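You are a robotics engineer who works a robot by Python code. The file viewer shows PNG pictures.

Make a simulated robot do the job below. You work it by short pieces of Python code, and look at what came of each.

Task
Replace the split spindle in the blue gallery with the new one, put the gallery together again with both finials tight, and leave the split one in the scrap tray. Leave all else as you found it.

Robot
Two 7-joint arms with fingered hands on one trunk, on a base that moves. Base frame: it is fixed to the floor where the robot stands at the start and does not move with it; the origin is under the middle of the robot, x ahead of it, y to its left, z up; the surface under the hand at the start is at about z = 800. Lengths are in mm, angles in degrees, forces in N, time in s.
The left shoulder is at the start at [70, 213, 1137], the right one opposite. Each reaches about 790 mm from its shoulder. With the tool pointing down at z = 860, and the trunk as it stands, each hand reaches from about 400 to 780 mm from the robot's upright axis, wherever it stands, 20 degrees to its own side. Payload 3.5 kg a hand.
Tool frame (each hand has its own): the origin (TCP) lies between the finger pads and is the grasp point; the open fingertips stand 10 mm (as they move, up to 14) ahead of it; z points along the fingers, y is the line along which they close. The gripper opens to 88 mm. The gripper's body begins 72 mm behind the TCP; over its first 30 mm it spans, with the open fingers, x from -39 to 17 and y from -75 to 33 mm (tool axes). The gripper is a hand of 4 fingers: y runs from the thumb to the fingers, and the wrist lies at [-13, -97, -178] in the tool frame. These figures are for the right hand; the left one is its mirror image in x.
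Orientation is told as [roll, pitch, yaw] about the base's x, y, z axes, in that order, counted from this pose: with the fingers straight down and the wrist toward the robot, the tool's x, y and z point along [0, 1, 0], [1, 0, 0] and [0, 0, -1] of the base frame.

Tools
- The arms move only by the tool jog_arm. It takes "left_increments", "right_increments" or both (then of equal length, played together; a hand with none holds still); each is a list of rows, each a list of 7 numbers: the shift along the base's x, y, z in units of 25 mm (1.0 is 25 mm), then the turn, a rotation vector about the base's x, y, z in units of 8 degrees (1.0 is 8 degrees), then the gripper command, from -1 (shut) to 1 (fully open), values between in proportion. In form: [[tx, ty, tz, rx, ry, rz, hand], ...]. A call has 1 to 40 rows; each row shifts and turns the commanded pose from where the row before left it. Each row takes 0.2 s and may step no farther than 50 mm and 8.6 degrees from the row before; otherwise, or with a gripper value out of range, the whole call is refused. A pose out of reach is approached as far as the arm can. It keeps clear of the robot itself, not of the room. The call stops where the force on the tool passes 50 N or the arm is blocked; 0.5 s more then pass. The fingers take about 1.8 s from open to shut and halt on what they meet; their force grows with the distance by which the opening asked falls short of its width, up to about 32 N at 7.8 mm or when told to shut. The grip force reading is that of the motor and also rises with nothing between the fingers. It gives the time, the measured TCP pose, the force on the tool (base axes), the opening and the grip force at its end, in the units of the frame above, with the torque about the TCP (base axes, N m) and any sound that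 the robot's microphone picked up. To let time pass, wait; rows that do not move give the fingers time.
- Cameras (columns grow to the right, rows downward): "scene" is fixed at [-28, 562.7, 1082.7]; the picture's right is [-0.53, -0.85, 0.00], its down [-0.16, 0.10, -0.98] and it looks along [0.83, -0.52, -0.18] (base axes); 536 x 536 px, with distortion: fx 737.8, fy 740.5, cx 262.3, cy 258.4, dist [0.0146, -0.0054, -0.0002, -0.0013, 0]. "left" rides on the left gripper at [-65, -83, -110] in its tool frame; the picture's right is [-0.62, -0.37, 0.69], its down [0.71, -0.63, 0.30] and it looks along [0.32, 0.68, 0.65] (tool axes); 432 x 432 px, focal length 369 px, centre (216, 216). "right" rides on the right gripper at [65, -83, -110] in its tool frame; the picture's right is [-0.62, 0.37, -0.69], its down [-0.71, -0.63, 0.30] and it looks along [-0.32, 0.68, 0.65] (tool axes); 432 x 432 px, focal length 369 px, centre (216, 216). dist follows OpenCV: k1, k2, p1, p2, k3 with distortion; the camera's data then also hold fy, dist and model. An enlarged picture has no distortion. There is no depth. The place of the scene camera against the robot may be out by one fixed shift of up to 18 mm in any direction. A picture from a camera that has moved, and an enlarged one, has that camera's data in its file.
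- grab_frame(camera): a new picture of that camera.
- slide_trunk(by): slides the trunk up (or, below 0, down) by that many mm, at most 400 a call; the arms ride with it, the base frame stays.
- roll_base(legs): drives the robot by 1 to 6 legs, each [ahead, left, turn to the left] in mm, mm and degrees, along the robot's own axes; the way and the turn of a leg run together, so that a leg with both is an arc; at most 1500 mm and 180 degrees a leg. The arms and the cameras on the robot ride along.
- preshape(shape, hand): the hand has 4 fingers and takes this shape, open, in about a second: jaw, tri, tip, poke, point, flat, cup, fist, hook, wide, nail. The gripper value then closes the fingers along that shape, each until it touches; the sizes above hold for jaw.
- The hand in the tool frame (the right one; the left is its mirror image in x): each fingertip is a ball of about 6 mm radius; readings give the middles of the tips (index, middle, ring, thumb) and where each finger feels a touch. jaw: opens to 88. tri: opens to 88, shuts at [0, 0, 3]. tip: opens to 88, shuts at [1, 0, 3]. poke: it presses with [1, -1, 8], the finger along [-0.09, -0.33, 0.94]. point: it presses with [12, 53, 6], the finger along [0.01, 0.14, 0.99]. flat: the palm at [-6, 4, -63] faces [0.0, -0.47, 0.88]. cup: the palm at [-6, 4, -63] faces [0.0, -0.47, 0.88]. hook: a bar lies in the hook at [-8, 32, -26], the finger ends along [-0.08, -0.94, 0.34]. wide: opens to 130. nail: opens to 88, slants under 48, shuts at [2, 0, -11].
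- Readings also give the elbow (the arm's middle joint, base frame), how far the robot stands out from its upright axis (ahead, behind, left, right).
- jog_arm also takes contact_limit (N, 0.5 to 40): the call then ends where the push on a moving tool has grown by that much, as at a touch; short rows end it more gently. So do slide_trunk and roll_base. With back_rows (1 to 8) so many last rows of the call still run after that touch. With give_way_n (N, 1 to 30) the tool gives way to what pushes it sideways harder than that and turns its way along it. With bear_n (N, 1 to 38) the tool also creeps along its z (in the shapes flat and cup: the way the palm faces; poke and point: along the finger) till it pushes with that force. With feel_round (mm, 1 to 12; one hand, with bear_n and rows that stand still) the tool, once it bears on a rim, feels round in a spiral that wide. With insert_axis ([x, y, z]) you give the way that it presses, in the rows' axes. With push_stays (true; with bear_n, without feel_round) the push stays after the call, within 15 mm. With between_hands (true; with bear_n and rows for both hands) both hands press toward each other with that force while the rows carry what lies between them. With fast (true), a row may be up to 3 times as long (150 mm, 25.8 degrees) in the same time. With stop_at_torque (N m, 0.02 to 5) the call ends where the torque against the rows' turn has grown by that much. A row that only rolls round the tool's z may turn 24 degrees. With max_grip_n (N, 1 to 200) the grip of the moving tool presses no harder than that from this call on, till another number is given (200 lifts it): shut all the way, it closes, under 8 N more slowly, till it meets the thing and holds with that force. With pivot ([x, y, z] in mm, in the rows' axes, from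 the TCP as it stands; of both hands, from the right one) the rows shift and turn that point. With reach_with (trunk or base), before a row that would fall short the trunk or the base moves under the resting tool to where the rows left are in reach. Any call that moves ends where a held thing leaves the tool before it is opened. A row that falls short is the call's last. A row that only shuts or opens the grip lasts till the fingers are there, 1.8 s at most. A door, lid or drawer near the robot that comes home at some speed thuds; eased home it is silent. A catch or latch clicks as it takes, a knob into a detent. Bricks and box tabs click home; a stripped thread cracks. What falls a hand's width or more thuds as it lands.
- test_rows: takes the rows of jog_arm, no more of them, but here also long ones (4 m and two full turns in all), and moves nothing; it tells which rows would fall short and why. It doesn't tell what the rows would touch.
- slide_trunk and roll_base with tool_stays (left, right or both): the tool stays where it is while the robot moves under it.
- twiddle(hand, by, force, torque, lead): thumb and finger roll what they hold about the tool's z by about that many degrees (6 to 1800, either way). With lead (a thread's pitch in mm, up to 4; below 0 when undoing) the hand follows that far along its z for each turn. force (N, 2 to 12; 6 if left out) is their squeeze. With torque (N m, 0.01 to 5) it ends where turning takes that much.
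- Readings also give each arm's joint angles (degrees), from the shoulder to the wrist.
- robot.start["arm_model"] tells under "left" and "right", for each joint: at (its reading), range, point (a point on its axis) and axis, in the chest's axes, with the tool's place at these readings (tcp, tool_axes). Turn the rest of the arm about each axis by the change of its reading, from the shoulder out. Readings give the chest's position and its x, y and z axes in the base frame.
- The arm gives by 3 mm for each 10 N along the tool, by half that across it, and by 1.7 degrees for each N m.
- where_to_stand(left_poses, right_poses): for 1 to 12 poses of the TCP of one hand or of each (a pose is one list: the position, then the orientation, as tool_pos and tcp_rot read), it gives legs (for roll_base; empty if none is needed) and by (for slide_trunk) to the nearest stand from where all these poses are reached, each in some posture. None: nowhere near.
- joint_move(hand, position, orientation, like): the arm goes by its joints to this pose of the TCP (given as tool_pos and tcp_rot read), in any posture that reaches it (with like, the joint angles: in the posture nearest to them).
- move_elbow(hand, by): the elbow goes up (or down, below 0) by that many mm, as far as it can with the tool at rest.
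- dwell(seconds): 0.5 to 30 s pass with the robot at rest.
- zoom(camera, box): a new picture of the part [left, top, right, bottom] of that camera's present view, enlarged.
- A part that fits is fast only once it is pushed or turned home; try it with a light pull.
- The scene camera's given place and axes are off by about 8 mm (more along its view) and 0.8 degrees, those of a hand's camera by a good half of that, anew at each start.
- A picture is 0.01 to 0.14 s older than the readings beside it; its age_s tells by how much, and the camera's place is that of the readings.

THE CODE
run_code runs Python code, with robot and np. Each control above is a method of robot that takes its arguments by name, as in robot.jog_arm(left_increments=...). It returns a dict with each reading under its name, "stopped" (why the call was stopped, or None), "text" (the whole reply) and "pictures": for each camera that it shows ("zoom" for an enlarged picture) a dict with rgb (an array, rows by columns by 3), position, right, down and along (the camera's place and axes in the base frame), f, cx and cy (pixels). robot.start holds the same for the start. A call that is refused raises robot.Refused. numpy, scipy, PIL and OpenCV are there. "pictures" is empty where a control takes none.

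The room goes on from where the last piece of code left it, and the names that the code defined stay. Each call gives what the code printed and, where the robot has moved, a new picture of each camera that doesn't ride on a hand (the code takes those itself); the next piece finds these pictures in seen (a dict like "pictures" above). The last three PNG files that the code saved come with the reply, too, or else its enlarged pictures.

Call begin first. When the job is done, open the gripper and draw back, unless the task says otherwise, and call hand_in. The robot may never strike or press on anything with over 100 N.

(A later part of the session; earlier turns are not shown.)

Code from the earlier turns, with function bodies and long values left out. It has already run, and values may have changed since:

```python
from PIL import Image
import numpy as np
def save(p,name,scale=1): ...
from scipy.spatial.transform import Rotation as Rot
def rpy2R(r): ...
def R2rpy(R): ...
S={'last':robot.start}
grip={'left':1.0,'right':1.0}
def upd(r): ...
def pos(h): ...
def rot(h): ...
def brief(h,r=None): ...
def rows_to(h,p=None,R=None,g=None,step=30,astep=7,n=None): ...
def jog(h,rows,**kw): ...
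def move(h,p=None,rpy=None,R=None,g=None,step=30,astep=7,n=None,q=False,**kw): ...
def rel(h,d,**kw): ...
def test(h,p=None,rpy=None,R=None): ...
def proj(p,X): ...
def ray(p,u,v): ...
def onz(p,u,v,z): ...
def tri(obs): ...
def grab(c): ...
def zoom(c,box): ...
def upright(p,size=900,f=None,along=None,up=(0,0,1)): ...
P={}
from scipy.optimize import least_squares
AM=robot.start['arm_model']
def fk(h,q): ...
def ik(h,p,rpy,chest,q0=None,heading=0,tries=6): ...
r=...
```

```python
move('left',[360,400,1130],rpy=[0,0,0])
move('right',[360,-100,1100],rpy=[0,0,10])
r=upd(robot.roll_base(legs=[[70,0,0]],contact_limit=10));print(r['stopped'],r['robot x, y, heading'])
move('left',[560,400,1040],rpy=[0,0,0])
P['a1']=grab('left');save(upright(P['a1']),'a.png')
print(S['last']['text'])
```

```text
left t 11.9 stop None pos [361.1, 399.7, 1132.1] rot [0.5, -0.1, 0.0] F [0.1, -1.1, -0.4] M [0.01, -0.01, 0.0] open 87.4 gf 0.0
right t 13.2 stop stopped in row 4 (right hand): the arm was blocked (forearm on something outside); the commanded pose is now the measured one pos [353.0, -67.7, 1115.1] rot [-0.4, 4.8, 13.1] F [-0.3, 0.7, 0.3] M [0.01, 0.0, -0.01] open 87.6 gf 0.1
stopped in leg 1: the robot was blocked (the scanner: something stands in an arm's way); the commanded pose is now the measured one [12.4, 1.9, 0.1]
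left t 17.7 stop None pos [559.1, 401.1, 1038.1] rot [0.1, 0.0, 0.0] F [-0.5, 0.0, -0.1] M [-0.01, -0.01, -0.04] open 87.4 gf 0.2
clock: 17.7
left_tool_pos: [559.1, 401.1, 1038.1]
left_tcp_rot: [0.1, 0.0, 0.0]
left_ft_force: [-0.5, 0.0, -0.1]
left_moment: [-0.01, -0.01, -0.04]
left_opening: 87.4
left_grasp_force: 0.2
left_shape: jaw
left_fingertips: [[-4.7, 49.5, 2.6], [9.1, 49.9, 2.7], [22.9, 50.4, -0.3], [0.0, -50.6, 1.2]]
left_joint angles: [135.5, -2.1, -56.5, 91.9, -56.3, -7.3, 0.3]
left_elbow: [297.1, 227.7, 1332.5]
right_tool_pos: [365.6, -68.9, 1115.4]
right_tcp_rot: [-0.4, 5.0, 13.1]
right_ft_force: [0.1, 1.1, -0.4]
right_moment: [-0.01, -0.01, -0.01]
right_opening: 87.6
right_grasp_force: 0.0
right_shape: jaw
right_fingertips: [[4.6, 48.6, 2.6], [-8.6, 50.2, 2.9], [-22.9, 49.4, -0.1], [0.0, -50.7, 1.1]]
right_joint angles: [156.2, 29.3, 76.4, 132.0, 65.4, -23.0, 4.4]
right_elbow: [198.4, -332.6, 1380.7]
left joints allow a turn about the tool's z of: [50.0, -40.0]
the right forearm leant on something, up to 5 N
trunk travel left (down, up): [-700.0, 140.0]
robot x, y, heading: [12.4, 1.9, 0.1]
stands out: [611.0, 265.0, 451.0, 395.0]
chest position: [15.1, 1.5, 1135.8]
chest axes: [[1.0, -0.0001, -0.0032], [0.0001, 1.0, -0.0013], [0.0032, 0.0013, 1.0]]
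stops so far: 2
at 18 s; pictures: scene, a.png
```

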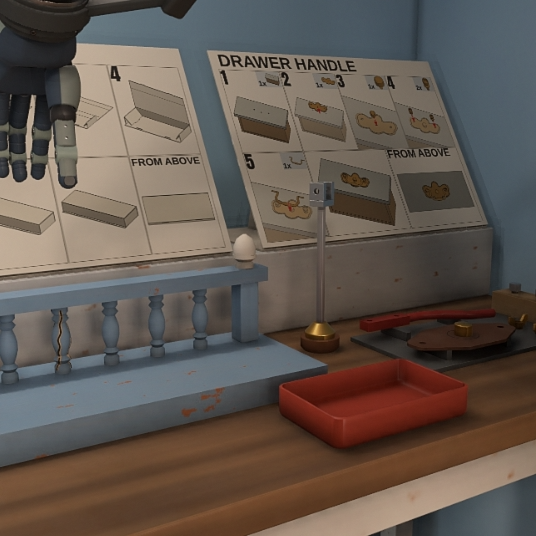

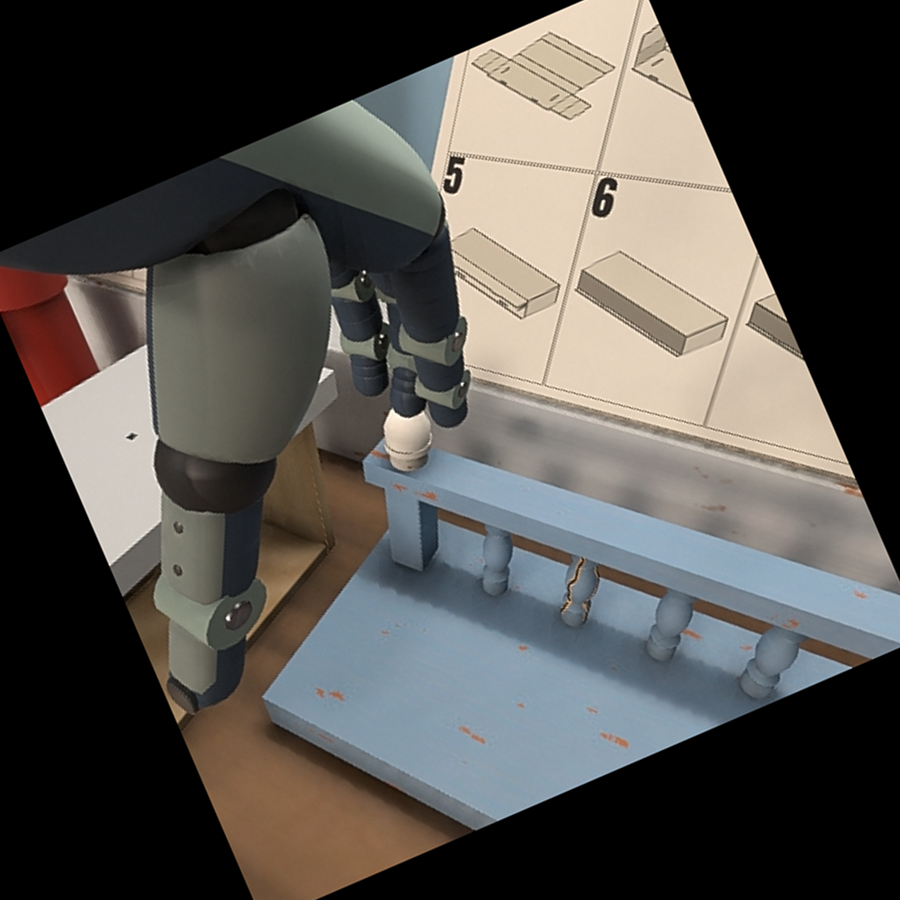

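```python
def brief(h,r=None):
    r=r or S['last']
    print(h,'t',r['clock'],'stop',r['stopped'],'pos',r[h+'_tool_pos'],'rot',r[h+'_tcp_rot'],'F',r[h+'_ft_force'],'M',r[h+'_moment'],'open',r[h+'_opening'],'gf',r[h+'_grasp_force'],'elb',r[h+'_elbow'])
    extra(r)
def extra(r):
    skip=('clock','left_','right_','trunk travel','robot x','stands out','chest','stops so far','left joints allow','right joints allow')
    for l in r['text'].split('\n'):
        if l and not l.startswith(skip): print('   >>',l)
move('left',[480,380,1100],rpy=[0,0,0])
r=upd(robot.roll_base(legs=[[0,70,0]]));print(r['stopped'],r['robot x, y, heading'],r['stands out']);extra(r)
brief('right')
```

```text
left t 19.0 stop None pos [480.0, 378.9, 1103.1] rot [0.0, -0.1, -0.1] F [0.0, 0.2, 0.1] M [0.02, 0.02, 0.04] open 87.4 gf 0.2 elb [245.3, 184.8, 1383.2]
   >> the right forearm leant on something, up to 8 N
None [14.2, 69.9, -0.4] [532.0, 265.0, 435.0, 393.0]
right t 20.5 stop None pos [364.6, 5.0, 1115.7] rot [-0.5, 4.9, 13.1] F [-0.3, 0.0, -0.3] M [-0.03, 0.0, 0.02] open 87.6 gf 0.1 elb [199.4, -262.9, 1379.7]
at 20 s; pictures: scene
```

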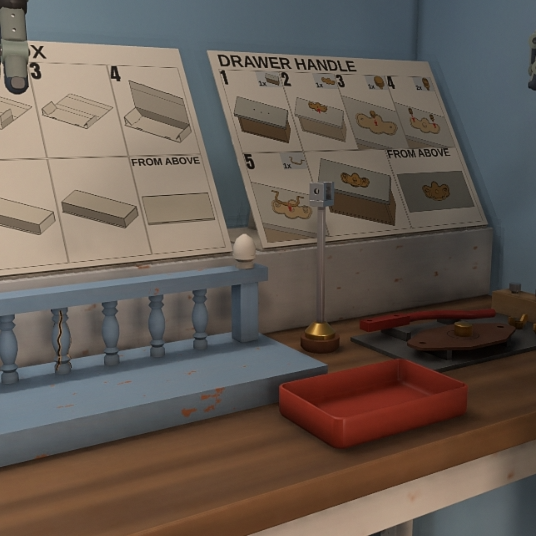

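```python
r=upd(robot.roll_base(legs=[[55,0,0]]));print(r['stopped'],r['robot x, y, heading'],r['stands out']);extra(r)
brief('right')
def look(name,h='left'):
    p=grab(h);p['tcp']=pos(h);p['R']=rot(h);P[name]=p;return p
def zlook(name,X,w=110,h='left'):
    p=grab(h);u,v=proj(p,X)
    u=np.clip(u,w/2,432-w/2);v=np.clip(v,w/2,432-w/2)
    z=zoom(h,[round(u-w/2),round(v-w/2),round(u-w/2)+w,round(v-w/2)+w]);z['tcp']=pos(h);z['R']=rot(h);P[name]=z;return z
FL=np.array([693,463,935.]);FR=np.array([697,148,935.])
move('left',[600,480,1020],rpy=[0,0,0])
look('b1');save(zlook('b1z',FL),'a.png',2)
save(P['b1'],'b.png',2)
print({k:v for k,v in P['b1z'].items() if k!='rgb'},P['b1z']['rgb'].shape)
```

```text
None [67.3, 71.0, -0.3] [532.0, 265.0, 431.0, 397.0]
right t 22.1 stop None pos [420.0, 1.1, 1115.2] rot [-0.4, 4.8, 13.1] F [-0.3, -0.7, 0.6] M [-0.03, 0.03, 0.0] open 87.6 gf 0.1 elb [255.1, -262.2, 1380.7]
left t 23.5 stop None pos [600.8, 480.9, 1017.5] rot [0.0, 0.0, -0.1] F [0.4, -0.4, 0.4] M [0.01, 0.0, -0.01] open 87.8 gf 0.1 elb [360.1, 307.0, 1332.9]
{'position': array([ 519.2,  415.4, 1127.4]), 'right': array([-0.369 , -0.6202, -0.6922]), 'down': array([-0.6302,  0.7143, -0.3041]), 'along': array([ 0.6831,  0.3241, -0.6545]), 'f': 1447.9, 'cx': -3.9, 'cy': 310.3, 'age_s': 0.102, 'tcp': array([ 600.8,  480.9, 1017.5]), 'R': array([[ 0.00174533,  0.99999848,  0.        ],
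       [ 0.99999848, -0.00174533,  0.        ],
       [ 0.        ,  0.        , -1.        ]])} (432, 432, 3)
at 24 s; pictures: scene, a.png, b.png
```

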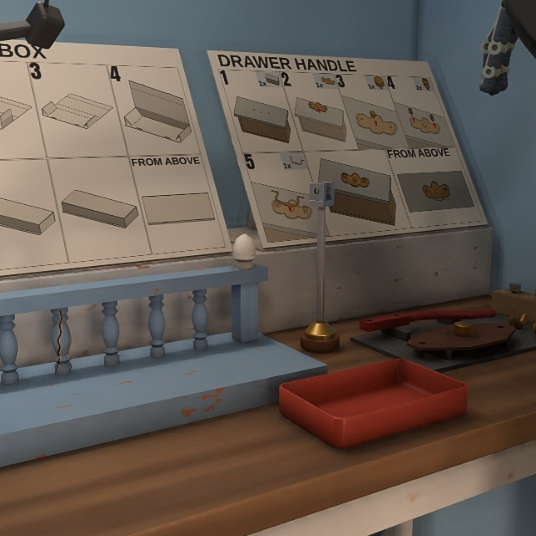

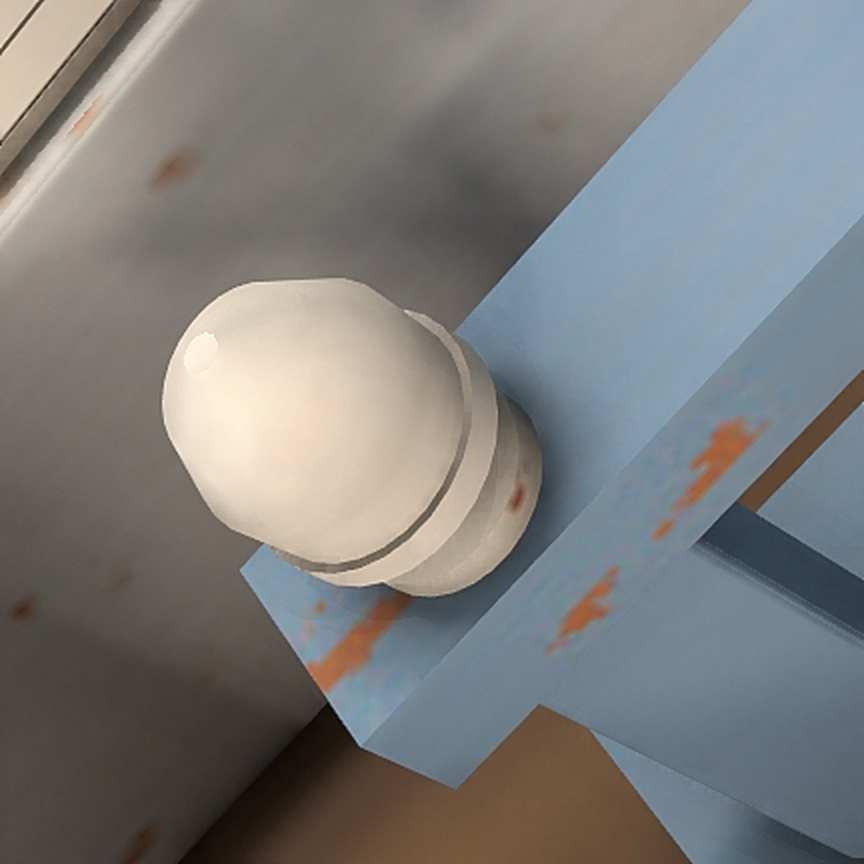

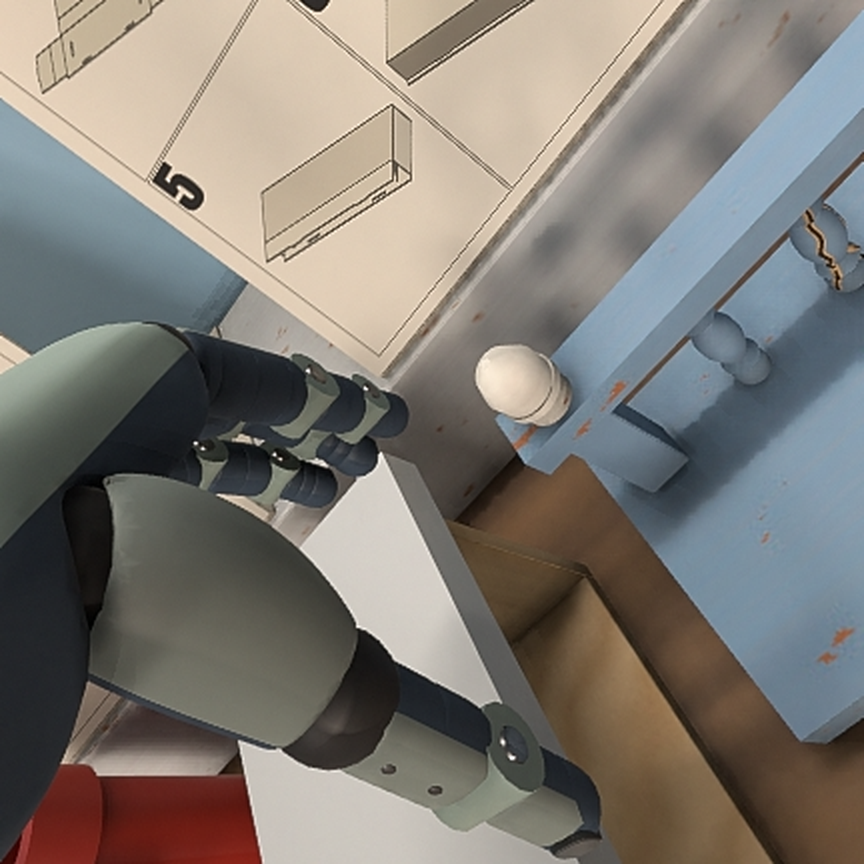

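```python
move('left',[690,468,1000],rpy=[0,0,0])
save(zlook('b2z',FL,w=150),'a.png',2)
move('left',[650,520,1020],rpy=[0,0,-45])
save(zlook('b3z',FL,w=130),'b.png',2)
move('left',[620,440,1020],rpy=[0,0,35])
save(zlook('b4z',FL,w=130),'c.png',2)
```

```text
left t 24.9 stop None pos [690.4, 468.1, 1001.7] rot [0.0, 0.1, -0.1] F [-0.3, 0.0, 0.9] M [0.0, 0.01, 0.03] open 87.8 gf 0.1 elb [391.0, 330.0, 1287.8]
left t 26.8 stop None pos [649.3, 522.4, 1018.0] rot [0.1, 0.1, -44.7] F [-0.3, 0.4, 0.2] M [0.01, -0.03, 0.0] open 87.8 gf 0.0 elb [347.2, 485.8, 1196.7]
left t 30.2 stop None pos [620.7, 437.7, 1021.4] rot [-0.4, -0.3, 35.2] F [0.4, 0.2, 0.0] M [-0.01, 0.04, -0.02] open 87.8 gf 0.1 elb [323.7, 264.2, 1365.5]
at 30 s; pictures: scene, a.png, b.png, c.png
```

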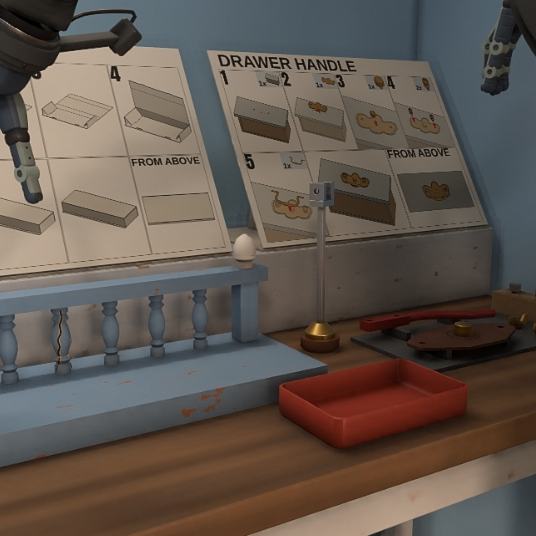

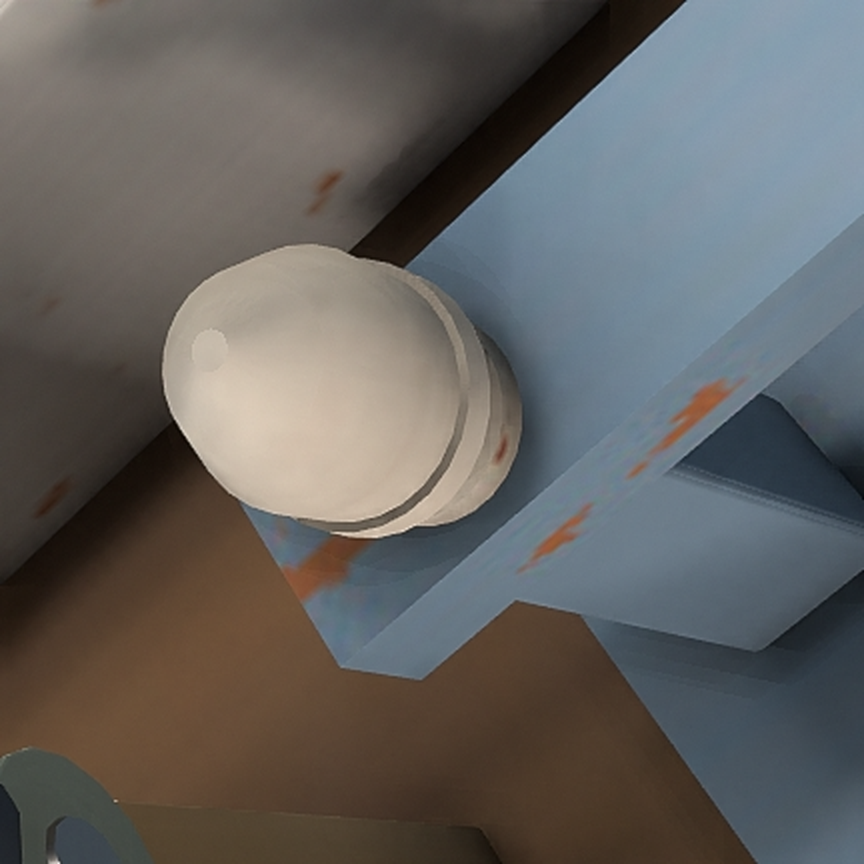

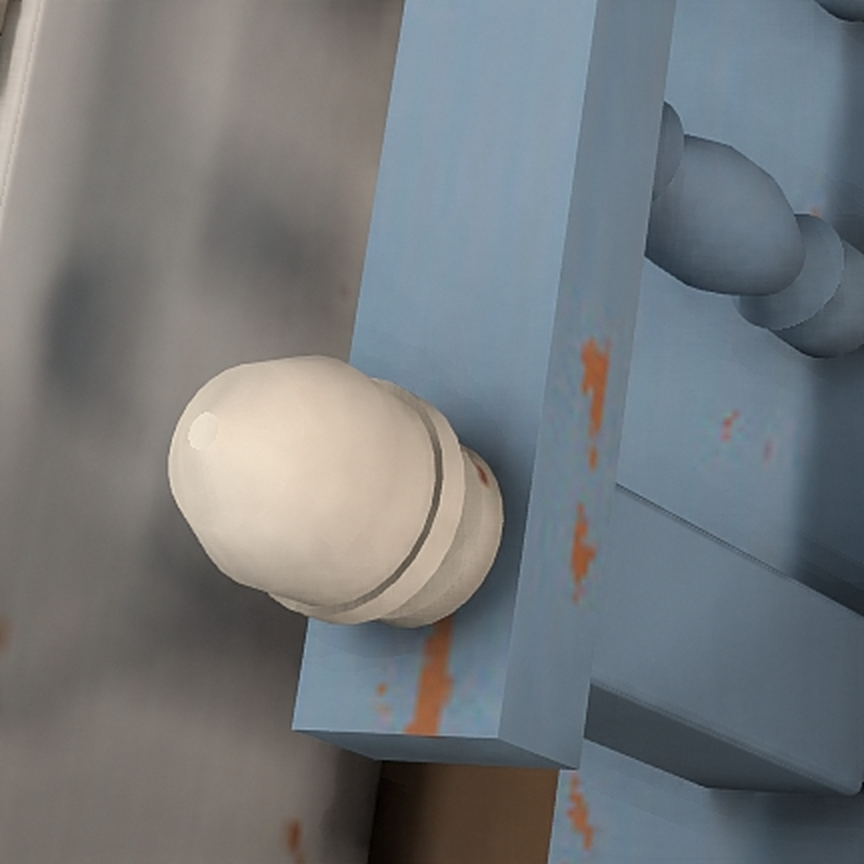

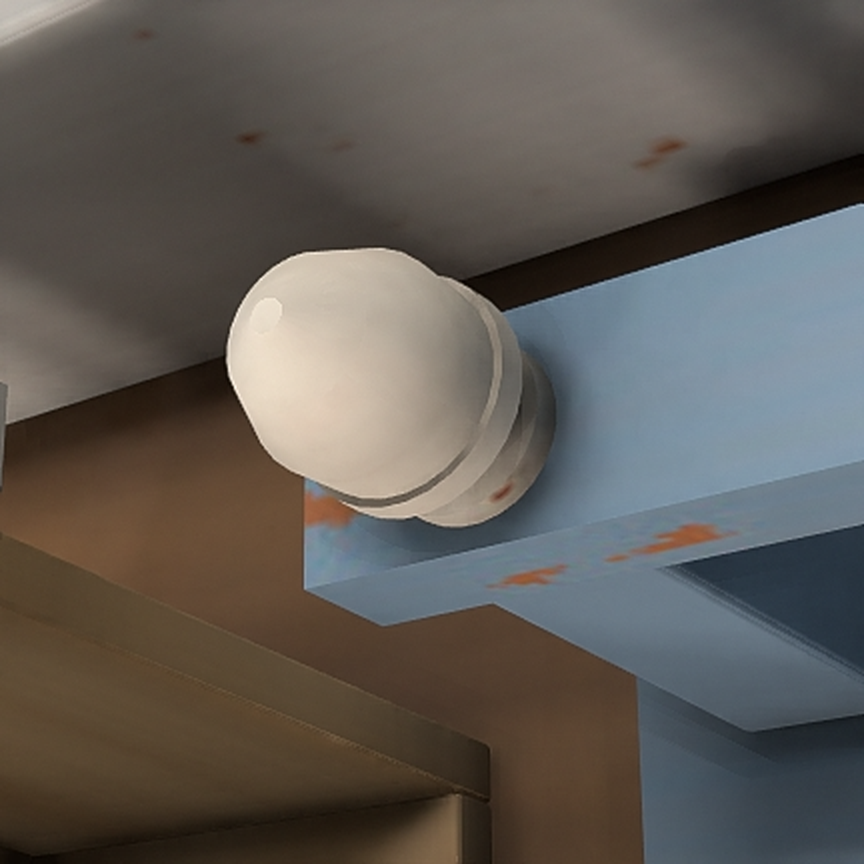

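```python
OBS={'Ltip':[('b1z',201,352),('b2z',209,350),('b3z',203,430),('b4z',266,315)],
'Lft':[('b1z',362,747),('b2z',341,667),('b3z',498,738),('b4z',305,590)],
'Lfb':[('b1z',457,788),('b2z',421,680),('b3z',579,769),('b4z',384,626)],
'Lbt':[('b1z',241,570),('b3z',292,729)],
'Lspot':[('b1z',517,497),('b2z',501,449),('b3z',483,474),('b4z',502,492)]}
def T(k,C=lambda p:p): return tri([(C(P[n]),u/2,v/2) for n,u,v in OBS[k]])
for k in OBS: print(k,T(k))
move('left',[620,300,1050],rpy=[0,0,0])
move('left',[630,190,1020],rpy=[0,0,0])
save(zlook('c1z',FR,w=130),'a.png',2)
move('left',[695,155,1000],rpy=[0,0,0])
save(zlook('c2z',FR,w=150),'b.png',2)
move('left',[650,215,1030],rpy=[0,0,-40])
save(zlook('c3z',FR,w=130),'c.png',2)
```

```text
Ltip (array([701.7967434 , 469.15318952, 955.78893185]), array([0.9, 0.9, 2.2, 2. ]))
Lft (array([688.52019662, 491.2395086 , 918.56119333]), array([1.2, 0.9, 2.3, 2. ]))
Lfb (array([688.58222662, 491.11358633, 903.16814377]), array([1.1, 0.8, 2.2, 1.9]))
Lbt (array([715.91673853, 491.44667395, 919.11737561]), array([1.5, 1.5]))
Lspot (array([692.86446383, 463.59836606, 921.61512197]), array([1. , 0.9, 2. , 1.9]))
left t 32.5 stop None pos [620.5, 300.6, 1051.6] rot [0.4, 0.1, -0.1] F [0.8, 0.9, 0.1] M [0.01, -0.02, 0.02] open 87.8 gf 0.0 elb [287.0, 238.0, 1385.6]
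left t 33.9 stop None pos [629.5, 187.3, 1017.8] rot [0.0, -0.1, 0.0] F [-0.6, -0.6, 0.4] M [-0.01, -0.02, 0.01] open 87.8 gf 0.1 elb [296.4, 229.2, 1380.0]
left t 35.1 stop None pos [694.4, 156.3, 1001.5] rot [0.0, 0.0, 0.0] F [-0.2, -0.2, 0.4] M [-0.02, -0.01, 0.04] open 87.8 gf 0.1 elb [342.4, 212.5, 1332.9]
left t 37.1 stop None pos [651.5, 216.9, 1028.6] rot [-0.3, 0.3, -40.3] F [0.1, 0.2, 0.0] M [0.0, 0.02, -0.01] open 87.8 gf 0.0 elb [333.2, 306.5, 1355.2]
at 37 s; pictures: scene, a.png, b.png, c.png
```

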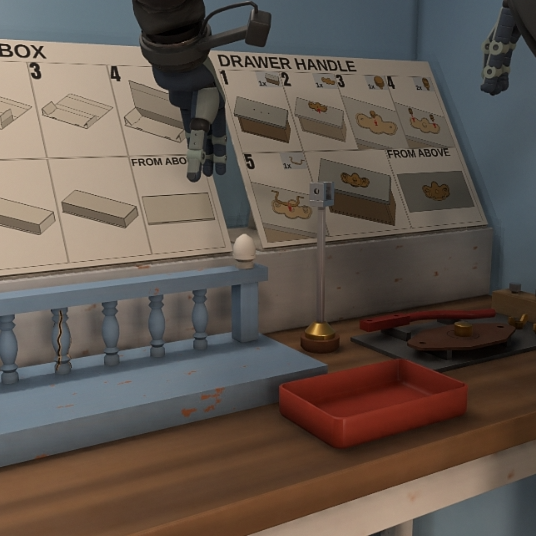

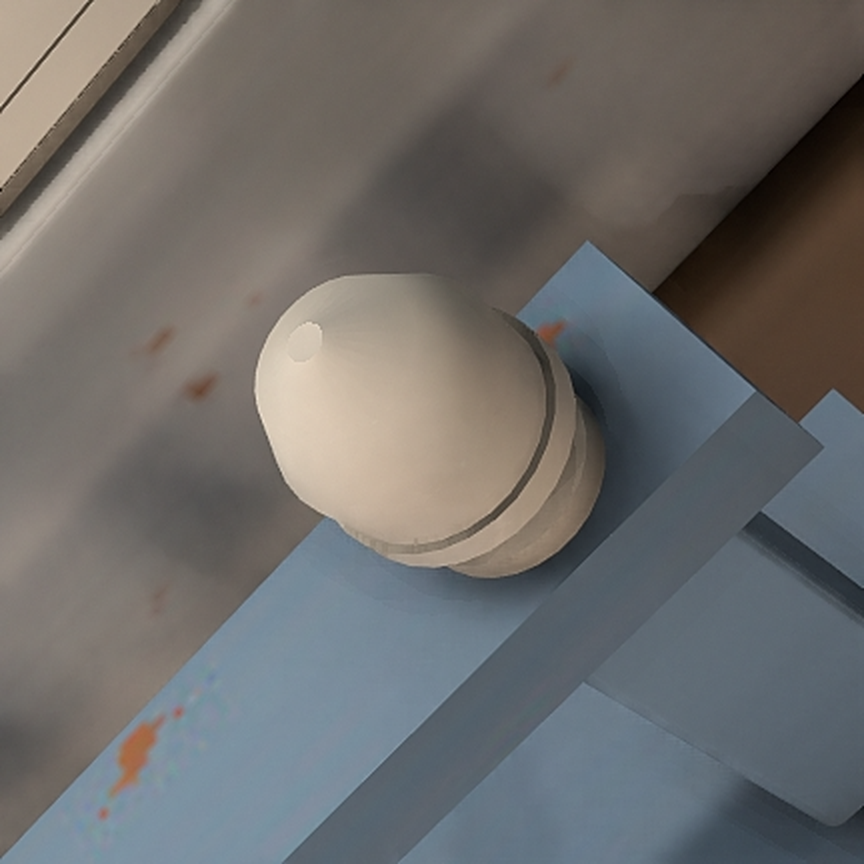

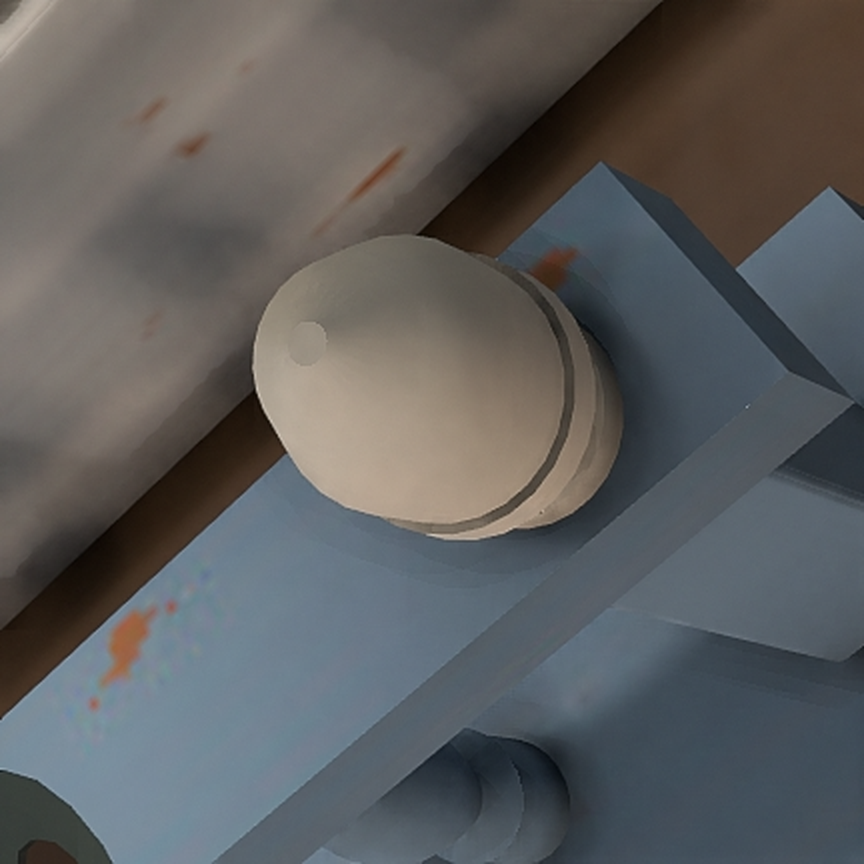

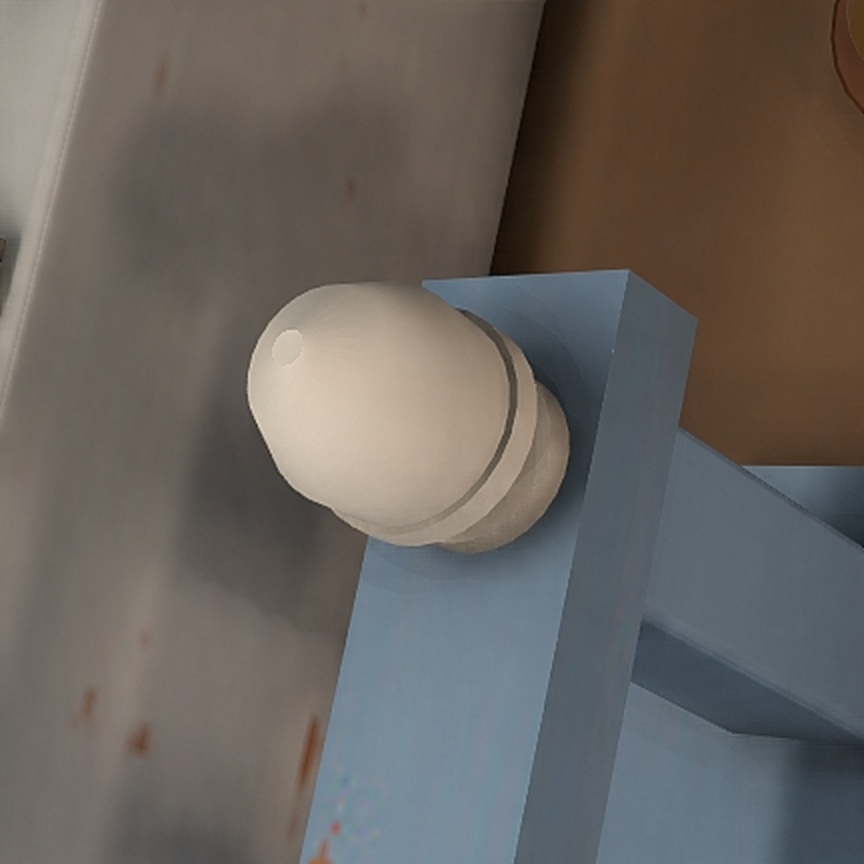

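```python
move('left',[640,215,1010],rpy=[0,-25,0])
save(zlook('c4z',FR+[5,5,0],w=130),'a.png',2)
move('left',[660,190,1020],rpy=[-25,0,0])
save(zlook('c5z',FR+[5,5,0],w=130),'b.png',2)
move('left',[660,200,1020],rpy=[20,10,0])
save(zlook('c6z',FR+[5,5,0],w=130),'c.png',2)
```

```text
left t 39.1 stop None pos [639.6, 215.0, 1009.6] rot [0.5, -25.1, 0.0] F [0.0, -0.5, -0.6] M [0.04, -0.02, -0.01] open 87.8 gf 0.1 elb [304.7, 226.8, 1372.1]
left t 40.6 stop None pos [660.1, 188.0, 1021.7] rot [-25.5, -0.2, 0.4] F [0.2, -0.2, 1.3] M [-0.01, 0.03, 0.01] open 87.8 gf 0.0 elb [328.4, 327.1, 1360.7]
left t 43.3 stop None pos [658.9, 198.9, 1020.0] rot [20.0, 10.4, 0.1] F [0.1, -1.3, -0.7] M [0.02, 0.0, -0.03] open 87.8 gf 0.0 elb [354.6, 232.9, 1330.8]
at 43 s; pictures: scene, a.png, b.png, c.png
```

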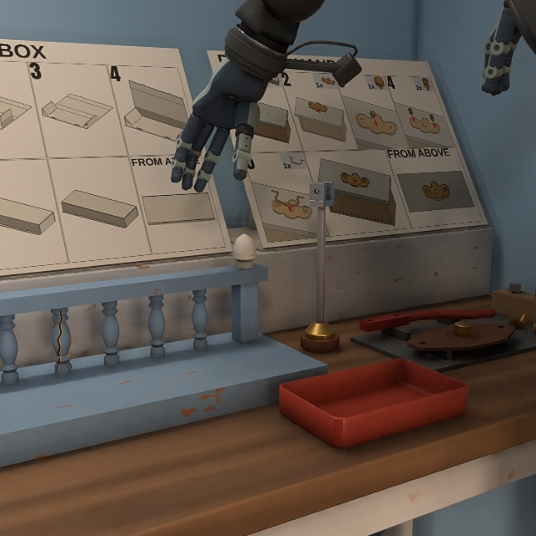

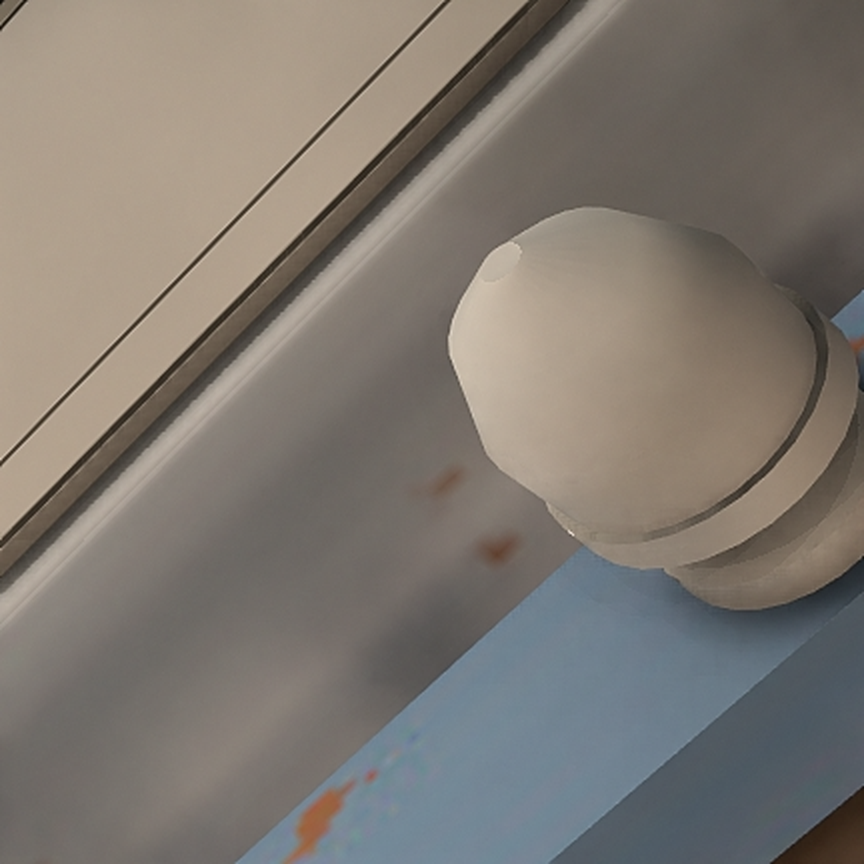

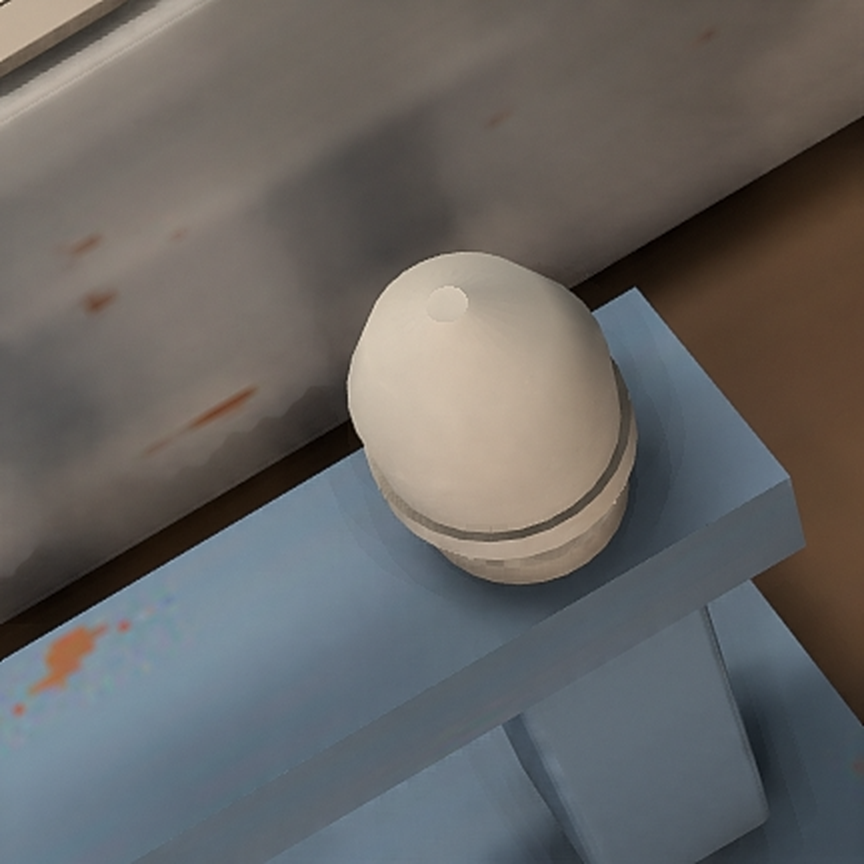

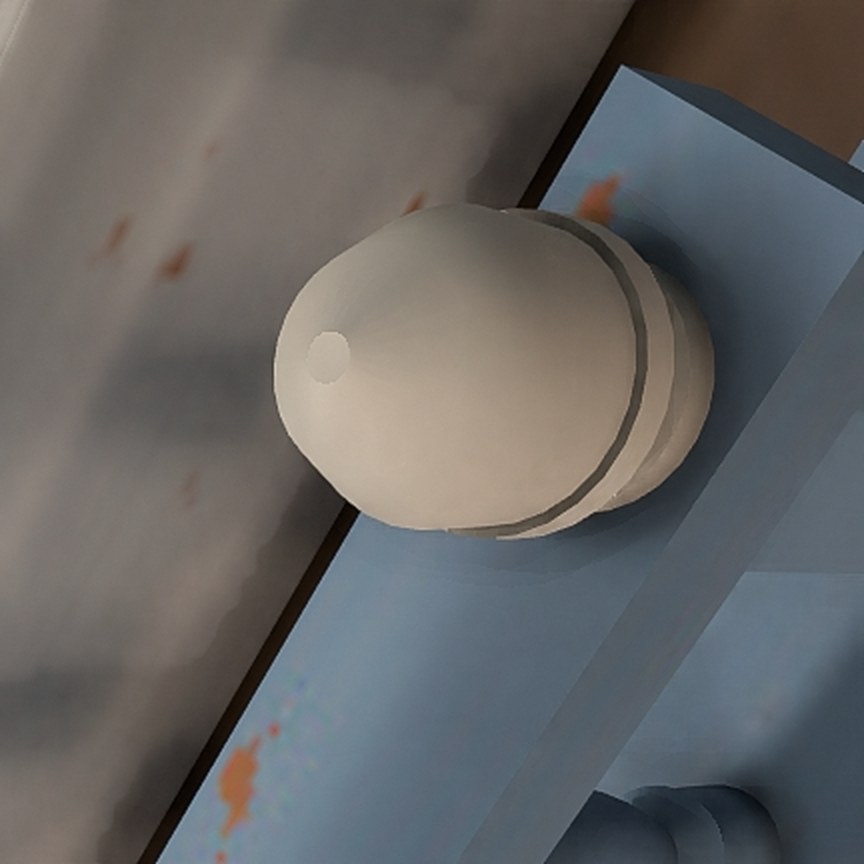

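```python
OBS.update({'Rtip':[('c1z',305,342),('c2z',308,344),('c3z',287,348),('c4z',502,261),('c5z',447,304),('c6z',329,357)],
'Rbt':[('c1z',587,240),('c2z',603,162),('c3z',422,281),('c5z',636,287),('c6z',622,65)],
'Rft':[('c1z',755,391),('c2z',788,372),('c3z',628,269),('c5z',790,477)],
'Rfb':[('c1z',823,446),('c2z',854,402),('c3z',697,319),('c5z',805,546)],
'Rdot':[('c1z',178,713),('c2z',172,607),('c3z',335,828),('c4z',371,776),('c5z',124,626),('c6z',274,731)],
'Rdot2':[('c1z',103,814),('c2z',94,705),('c5z',18,710),('c6z',221,858)],
'wspot':[('c1z',201,387),('c2z',193,146),('c3z',140,740),('c4z',497,550),('c5z',97,302),('c6z',177,263)]})
CAL={'left':np.zeros(7)}
def corr(p,c=None,h='left'):
    c=CAL[h] if c is None else c
    M=np.array([p['right'],p['down'],p['along']]).T
    U,_,Vt=np.linalg.svd(M);M=U@Vt
    M2=M@Rot.from_rotvec(c[3:6],degrees=True).as_matrix()
    q=dict(p);q['position']=np.array(p['position'])+M@c[:3];q['right'],q['down'],q['along']=M2.T;q['f']=p['f']*(1+c[6]/100)
    return q
keys=list(OBS);views=sorted({n for k in OBS for n,_,_ in OBS[k]})
def fres(x,show=False):
    c=x[:7];X=x[7:7+3*len(keys)].reshape(-1,3);dv=x[7+3*len(keys):].reshape(-1,6);out=[c[:3]/4,c[3:6]/0.5,c[6:]/0.3,(dv[:,:3]/0.3).ravel(),(dv[:,3:]/0.06).ravel()]
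    for i,k in enumerate(keys):
        for n,u,v in OBS[k]:
            cc=c.copy();cc[:6]+=dv[views.index(n)]
            out.append((proj(corr(P[n],cc),X[i])-[u/2,v/2])/0.7)
    return np.concatenate(out)
x0=np.r_[np.zeros(7),np.concatenate([T(k)[0] for k in keys]),np.zeros(6*len(views))]
o=least_squares(fres,x0);print(o.cost,len(o.fun),o.x[:7].round(2))
cov=np.linalg.inv(o.jac.T@o.jac);sd=np.sqrt(np.diag(cov));print(sd[:7].round(2))
CAL['left']=o.x[:7]
for i,k in enumerate(keys): print(k,o.x[7+3*i:10+3*i].round(1),sd[7+3*i:10+3*i].round(1),T(k,corr)[1])
```

```text
26.373708869128915 173 [ 2.87 -1.79 -4.89 -0.02  0.06  0.29 -0.17]
[0.77 0.7  1.01 0.13 0.14 0.14 0.26]
Ltip [702.4 466.2 952.5] [0.4 0.5 1. ] [0.2 0.3 0.7 0.3]
Lft [688.7 489.2 914.1] [0.4 0.5 1.1] [0.3 0.4 0.7 0.2]
Lfb [688.8 489.2 898.3] [0.5 0.5 1.2] [0.2 0.5 0.6 0.3]
Lbt [716.6 489.  914.1] [0.6 0.5 1.2] [0.4 0.4]
Lspot [693.1 460.7 917.3] [0.4 0.5 1.1] [0.2 0.3 0.5 0.1]
Rtip [699.5 143.2 952.8] [0.6 0.5 0.7] [0.8 0.5 0.3 0.1 0.9 0.3]
Rbt [712.8 120.1 915.3] [0.6 0.5 0.9] [0.7 0.6 0.1 1.  0.3]
Rft [685.  120.4 915.6] [0.6 0.5 0.9] [0.8 0.5 0.3 0.9]
Rfb [685.  120.4 899.8] [0.6 0.5 1. ] [0.7 0.4 0.4 0.9]
Rdot [709.5 186.9 915. ] [0.6 0.5 0.8] [0.8 0.5 0.  0.2 0.9 0.3]
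Rdot2 [707.2 201.1 915.2] [0.6 0.5 0.9] [0.7 0.4 0.9 0.2]
wspot [785.4 170.6 865.3] [1.  0.5 1.2] [0.5 0.3 0.1 0.3 0.7 0.6]
at 43 s; pictures: none, as the robot has not moved
```

```python
FL=np.array([702.4,466.2,914.3]);FR=np.array([699.4,143.2,915.2])
def zl(name,X,w=130,h='left'):
    p=corr(grab(h),h=h);u,v=proj(p,X)
    u=np.clip(u,w/2,432-w/2);v=np.clip(v,w/2,432-w/2)
    z=zoom(h,[round(u-w/2),round(v-w/2),round(u-w/2)+w,round(v-w/2)+w]);z=corr(z,h=h);z['tcp']=pos(h);z['R']=rot(h);P[name]=z;return z
def lk(name,h='left'):
    p=corr(grab(h),h=h);p['tcp']=pos(h);p['R']=rot(h);P[name]=p;return p
def goto(h,p,rpy=None,R=None,tol=0.5,it=3,**kw):
    move(h,p,rpy=rpy,R=R,q=True,**kw)
    for i in range(it):
        if S['last']['stopped']: break
        if np.linalg.norm(pos(h)-p)<tol: break
        move(h,p,rpy=rpy,R=R,q=True,n=1)
    brief(h)
move('left',[660,330,1030],rpy=[0,0,0])
r=upd(robot.preshape(shape='tip',hand='left'));grip['left']=1;print(r['left_fingertips'])
goto('left',np.r_[FL[:2],985],rpy=[0,0,0],g=0.1)
r=jog('left',[[0,0,0,0,0,0,0.1]]*3);brief('left');print(r['left_fingertips'])
save(lk('d1'),'a.png',2)
```

```text
left t 45.0 stop None pos [661.2, 330.9, 1029.5] rot [0.2, -0.1, 0.1] F [-0.8, -0.6, -0.2] M [0.0, -0.02, -0.02] open 87.8 gf 0.0 elb [311.7, 406.0, 1345.8]
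[[-1.0, 48.7, 2.2], [7.5, -1.7, -36.6], [21.4, -6.2, -43.5], [0.0, -50.6, 1.2]]
left t 48.3 stop None pos [702.6, 466.4, 985.0] rot [-0.4, 0.4, -0.5] F [-0.7, 0.7, -0.3] M [0.02, 0.0, -0.02] open 48.9 gf 0.1 elb [337.4, 448.0, 1284.3]
left t 49.0 stop None pos [702.6, 466.5, 985.2] rot [-0.4, 0.3, -0.5] F [0.1, 1.1, 0.8] M [0.0, -0.02, 0.01] open 48.9 gf 0.1 elb [337.4, 448.0, 1284.3]
[[-0.3, 30.1, 3.2], [6.2, -3.0, -38.5], [21.1, -6.0, -45.7], [0.5, -31.1, 3.1]]
at 49 s; pictures: scene, a.png
```

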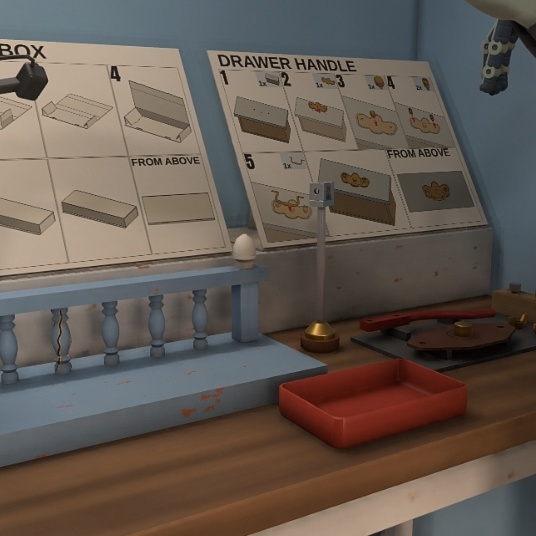

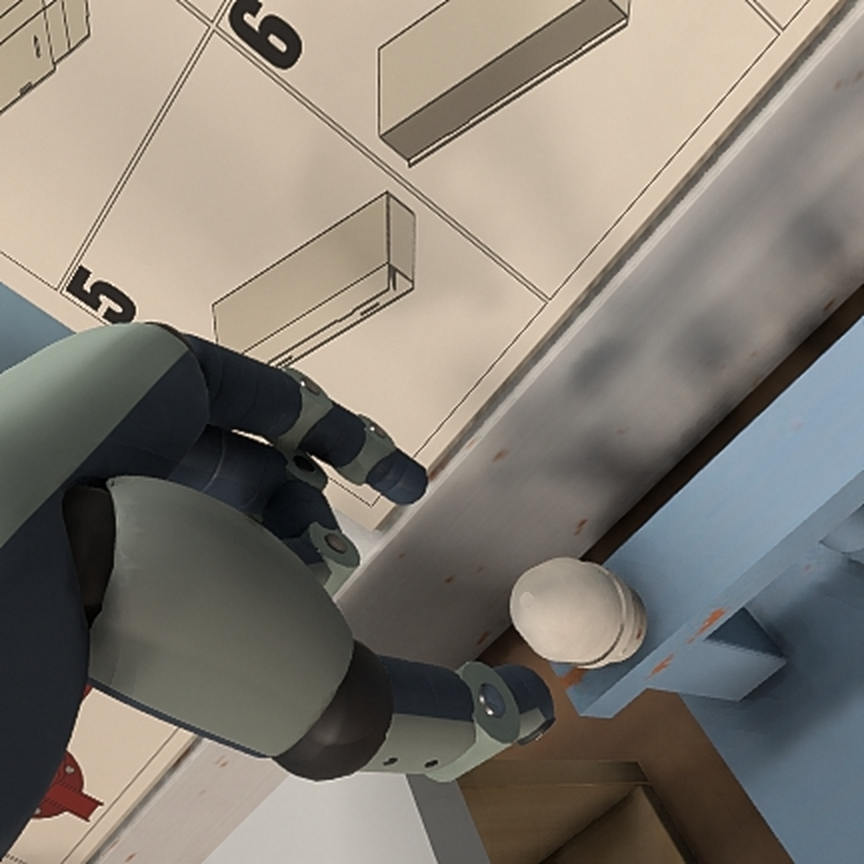

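```python
from PIL import ImageDraw
def overlay(p,name,scale=2,tips=True,pts=(),circles=(),lines=(),h='left'):
    im=Image.fromarray(p['rgb']).resize((int(p['rgb'].shape[1]*scale),int(p['rgb'].shape[0]*scale)),Image.LANCZOS);d=ImageDraw.Draw(im)
    if tips:
        for t in S['last'][h+'_fingertips']:
            X=pos(h)+rot(h)@np.array(t);u,v=proj(p,X)*scale;r=6*p['f']*scale/((X-p['position'])@p['along'])
            d.ellipse([u-r,v-r,u+r,v+r],outline=(0,255,0))
    for X in pts:
        u,v=proj(p,X)*scale;d.line([u-6,v,u+6,v],fill=(255,0,0));d.line([u,v-6,u,v+6],fill=(255,0,0))
    for X,r in circles:
        a=np.linspace(0,2*np.pi,49);Q=proj(p,np.array(X)+r*np.c_[np.cos(a),np.sin(a),0*a])*scale
        d.line([tuple(q) for q in Q],fill=(255,0,255))
    for L in lines:
        d.line([tuple(q) for q in proj(p,np.array(L))*scale],fill=(255,255,0))
    im.save(name)
goto('left',np.r_[FL[:2],936],rpy=[0,0,0],step=10,contact_limit=5)
z=zl('d2',FL+[0,0,22],w=200)
overlay(z,'a.png',pts=[FL+[0,0,38.2]],circles=[(FL+[0,0,15.5],13.5),(FL,11)])
```

```text
left t 53.0 stop None pos [703.9, 466.3, 937.1] rot [-0.1, 0.1, 0.0] F [-0.2, 0.7, 0.4] M [0.02, 0.01, -0.02] open 48.9 gf 0.1 elb [348.6, 449.7, 1259.2]
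at 53 s; pictures: scene, a.png
```

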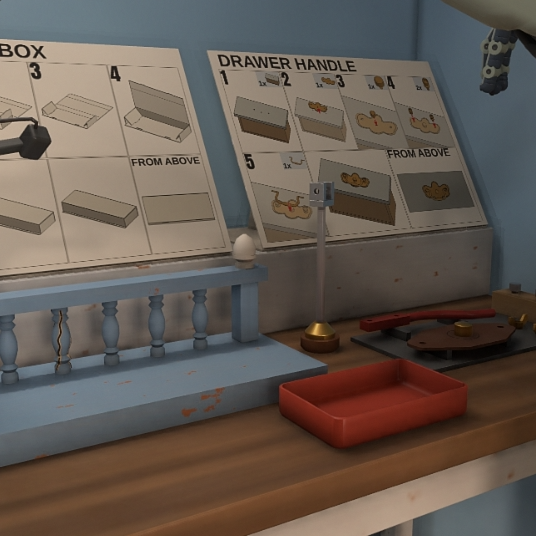

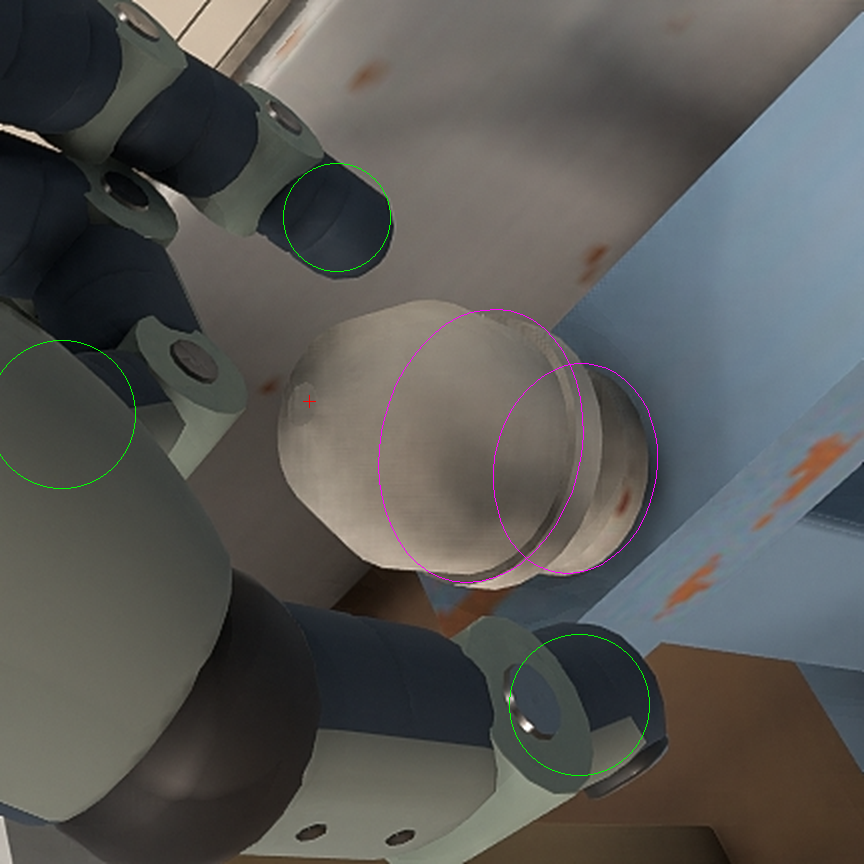

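```python
def nudge(h,d=(0,0,0),rv=(0,0,0),g=None,n=1,q=False,still=0,**kw):
    g=grip[h] if g is None else g
    r=jog(h,[list(np.array(d,float)/25/n)+list(np.array(rv,float)/8/n)+[g]]*n+[[0]*6+[g]]*still,**kw)
    if not q: brief(h)
    return r
def dwell(s=1,h='left'):
    r=upd(robot.dwell(seconds=s));brief(h);return r
dwell(1)
nudge('left',[-1,0,-0.5],still=2)
nudge('left',g=-1,max_grip_n=6,still=3)
print(S['last']['text'])
z=zl('d3',FL+[0,0,22],w=200)
overlay(z,'a.png',pts=[FL+[0,0,38.2]],circles=[(FL+[0,0,15.5],13.5),(FL,11)])
```

```text
left t 54.0 stop None pos [703.9, 466.1, 936.8] rot [-0.1, 0.2, 0.0] F [-0.4, 0.0, -1.1] M [0.01, 0.01, 0.0] open 48.9 gf 0.2 elb [348.6, 449.7, 1259.2]
left t 54.7 stop None pos [702.7, 466.0, 935.8] rot [-0.1, 0.2, 0.0] F [0.5, 0.1, 0.0] M [0.04, 0.0, -0.01] open 48.9 gf 0.0 elb [347.2, 451.0, 1262.5]
left t 57.0 stop None pos [703.2, 465.7, 935.7] rot [-0.1, 0.2, -0.1] F [1.5, -0.2, 0.3] M [-0.02, -0.02, -0.01] open 19.4 gf 6.5 elb [347.2, 451.0, 1262.5]
clock: 57.0
left_tool_pos: [703.2, 465.7, 935.7]
left_tcp_rot: [-0.1, 0.2, -0.1]
left_ft_force: [1.5, -0.2, 0.3]
left_mean force: [0.53, -0.2, 0.13]
left_moment: [-0.02, -0.02, -0.01]
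left_opening: 19.4
left_grasp_force: 6.5
left_shape: tip
left_fingertips: [[-0.2, 16.2, 2.6], [7.3, -3.8, -45.5], [21.0, -6.3, -50.7], [0.1, -16.2, 2.8]]
left_touch: [[-0.5, 12.4, 3.5], -, -, [-1.9, -13.2, 1.5]]
left_joint angles: [126.9, 35.5, 12.9, 73.3, 13.4, -16.3, -39.3]
left_elbow: [347.2, 451.0, 1262.5]
right_tool_pos: [421.4, 1.5, 1115.7]
right_tcp_rot: [-0.3, 4.8, 13.2]
right_ft_force: [-0.6, -0.6, 0.1]
right_mean force: [0.04, -0.12, -0.14]
right_moment: [0.0, 0.01, 0.0]
right_opening: 87.6
right_grasp_force: 0.0
right_shape: jaw
right_fingertips: [[4.6, 48.6, 2.6], [-8.6, 50.2, 2.9], [-22.9, 49.4, -0.1], [0.0, -50.7, 1.1]]
right_joint angles: [156.1, 29.3, 76.4, 132.3, 65.3, -22.8, 4.6]
right_elbow: [251.7, -260.4, 1379.5]
left joints allow a turn about the tool's z of: [50.0, -80.0]
trunk travel left (down, up): [-700.0, 140.0]
robot x, y, heading: [67.2, 71.0, -0.3]
stands out: [673.0, 265.0, 459.0, 396.0]
chest position: [70.2, 73.1, 1137.7]
chest axes: [[1.0, -0.0008, -0.0032], [0.0008, 1.0, -0.0008], [0.0032, 0.0008, 1.0]]
stops so far: 2
at 57 s; pictures: scene, a.png
```

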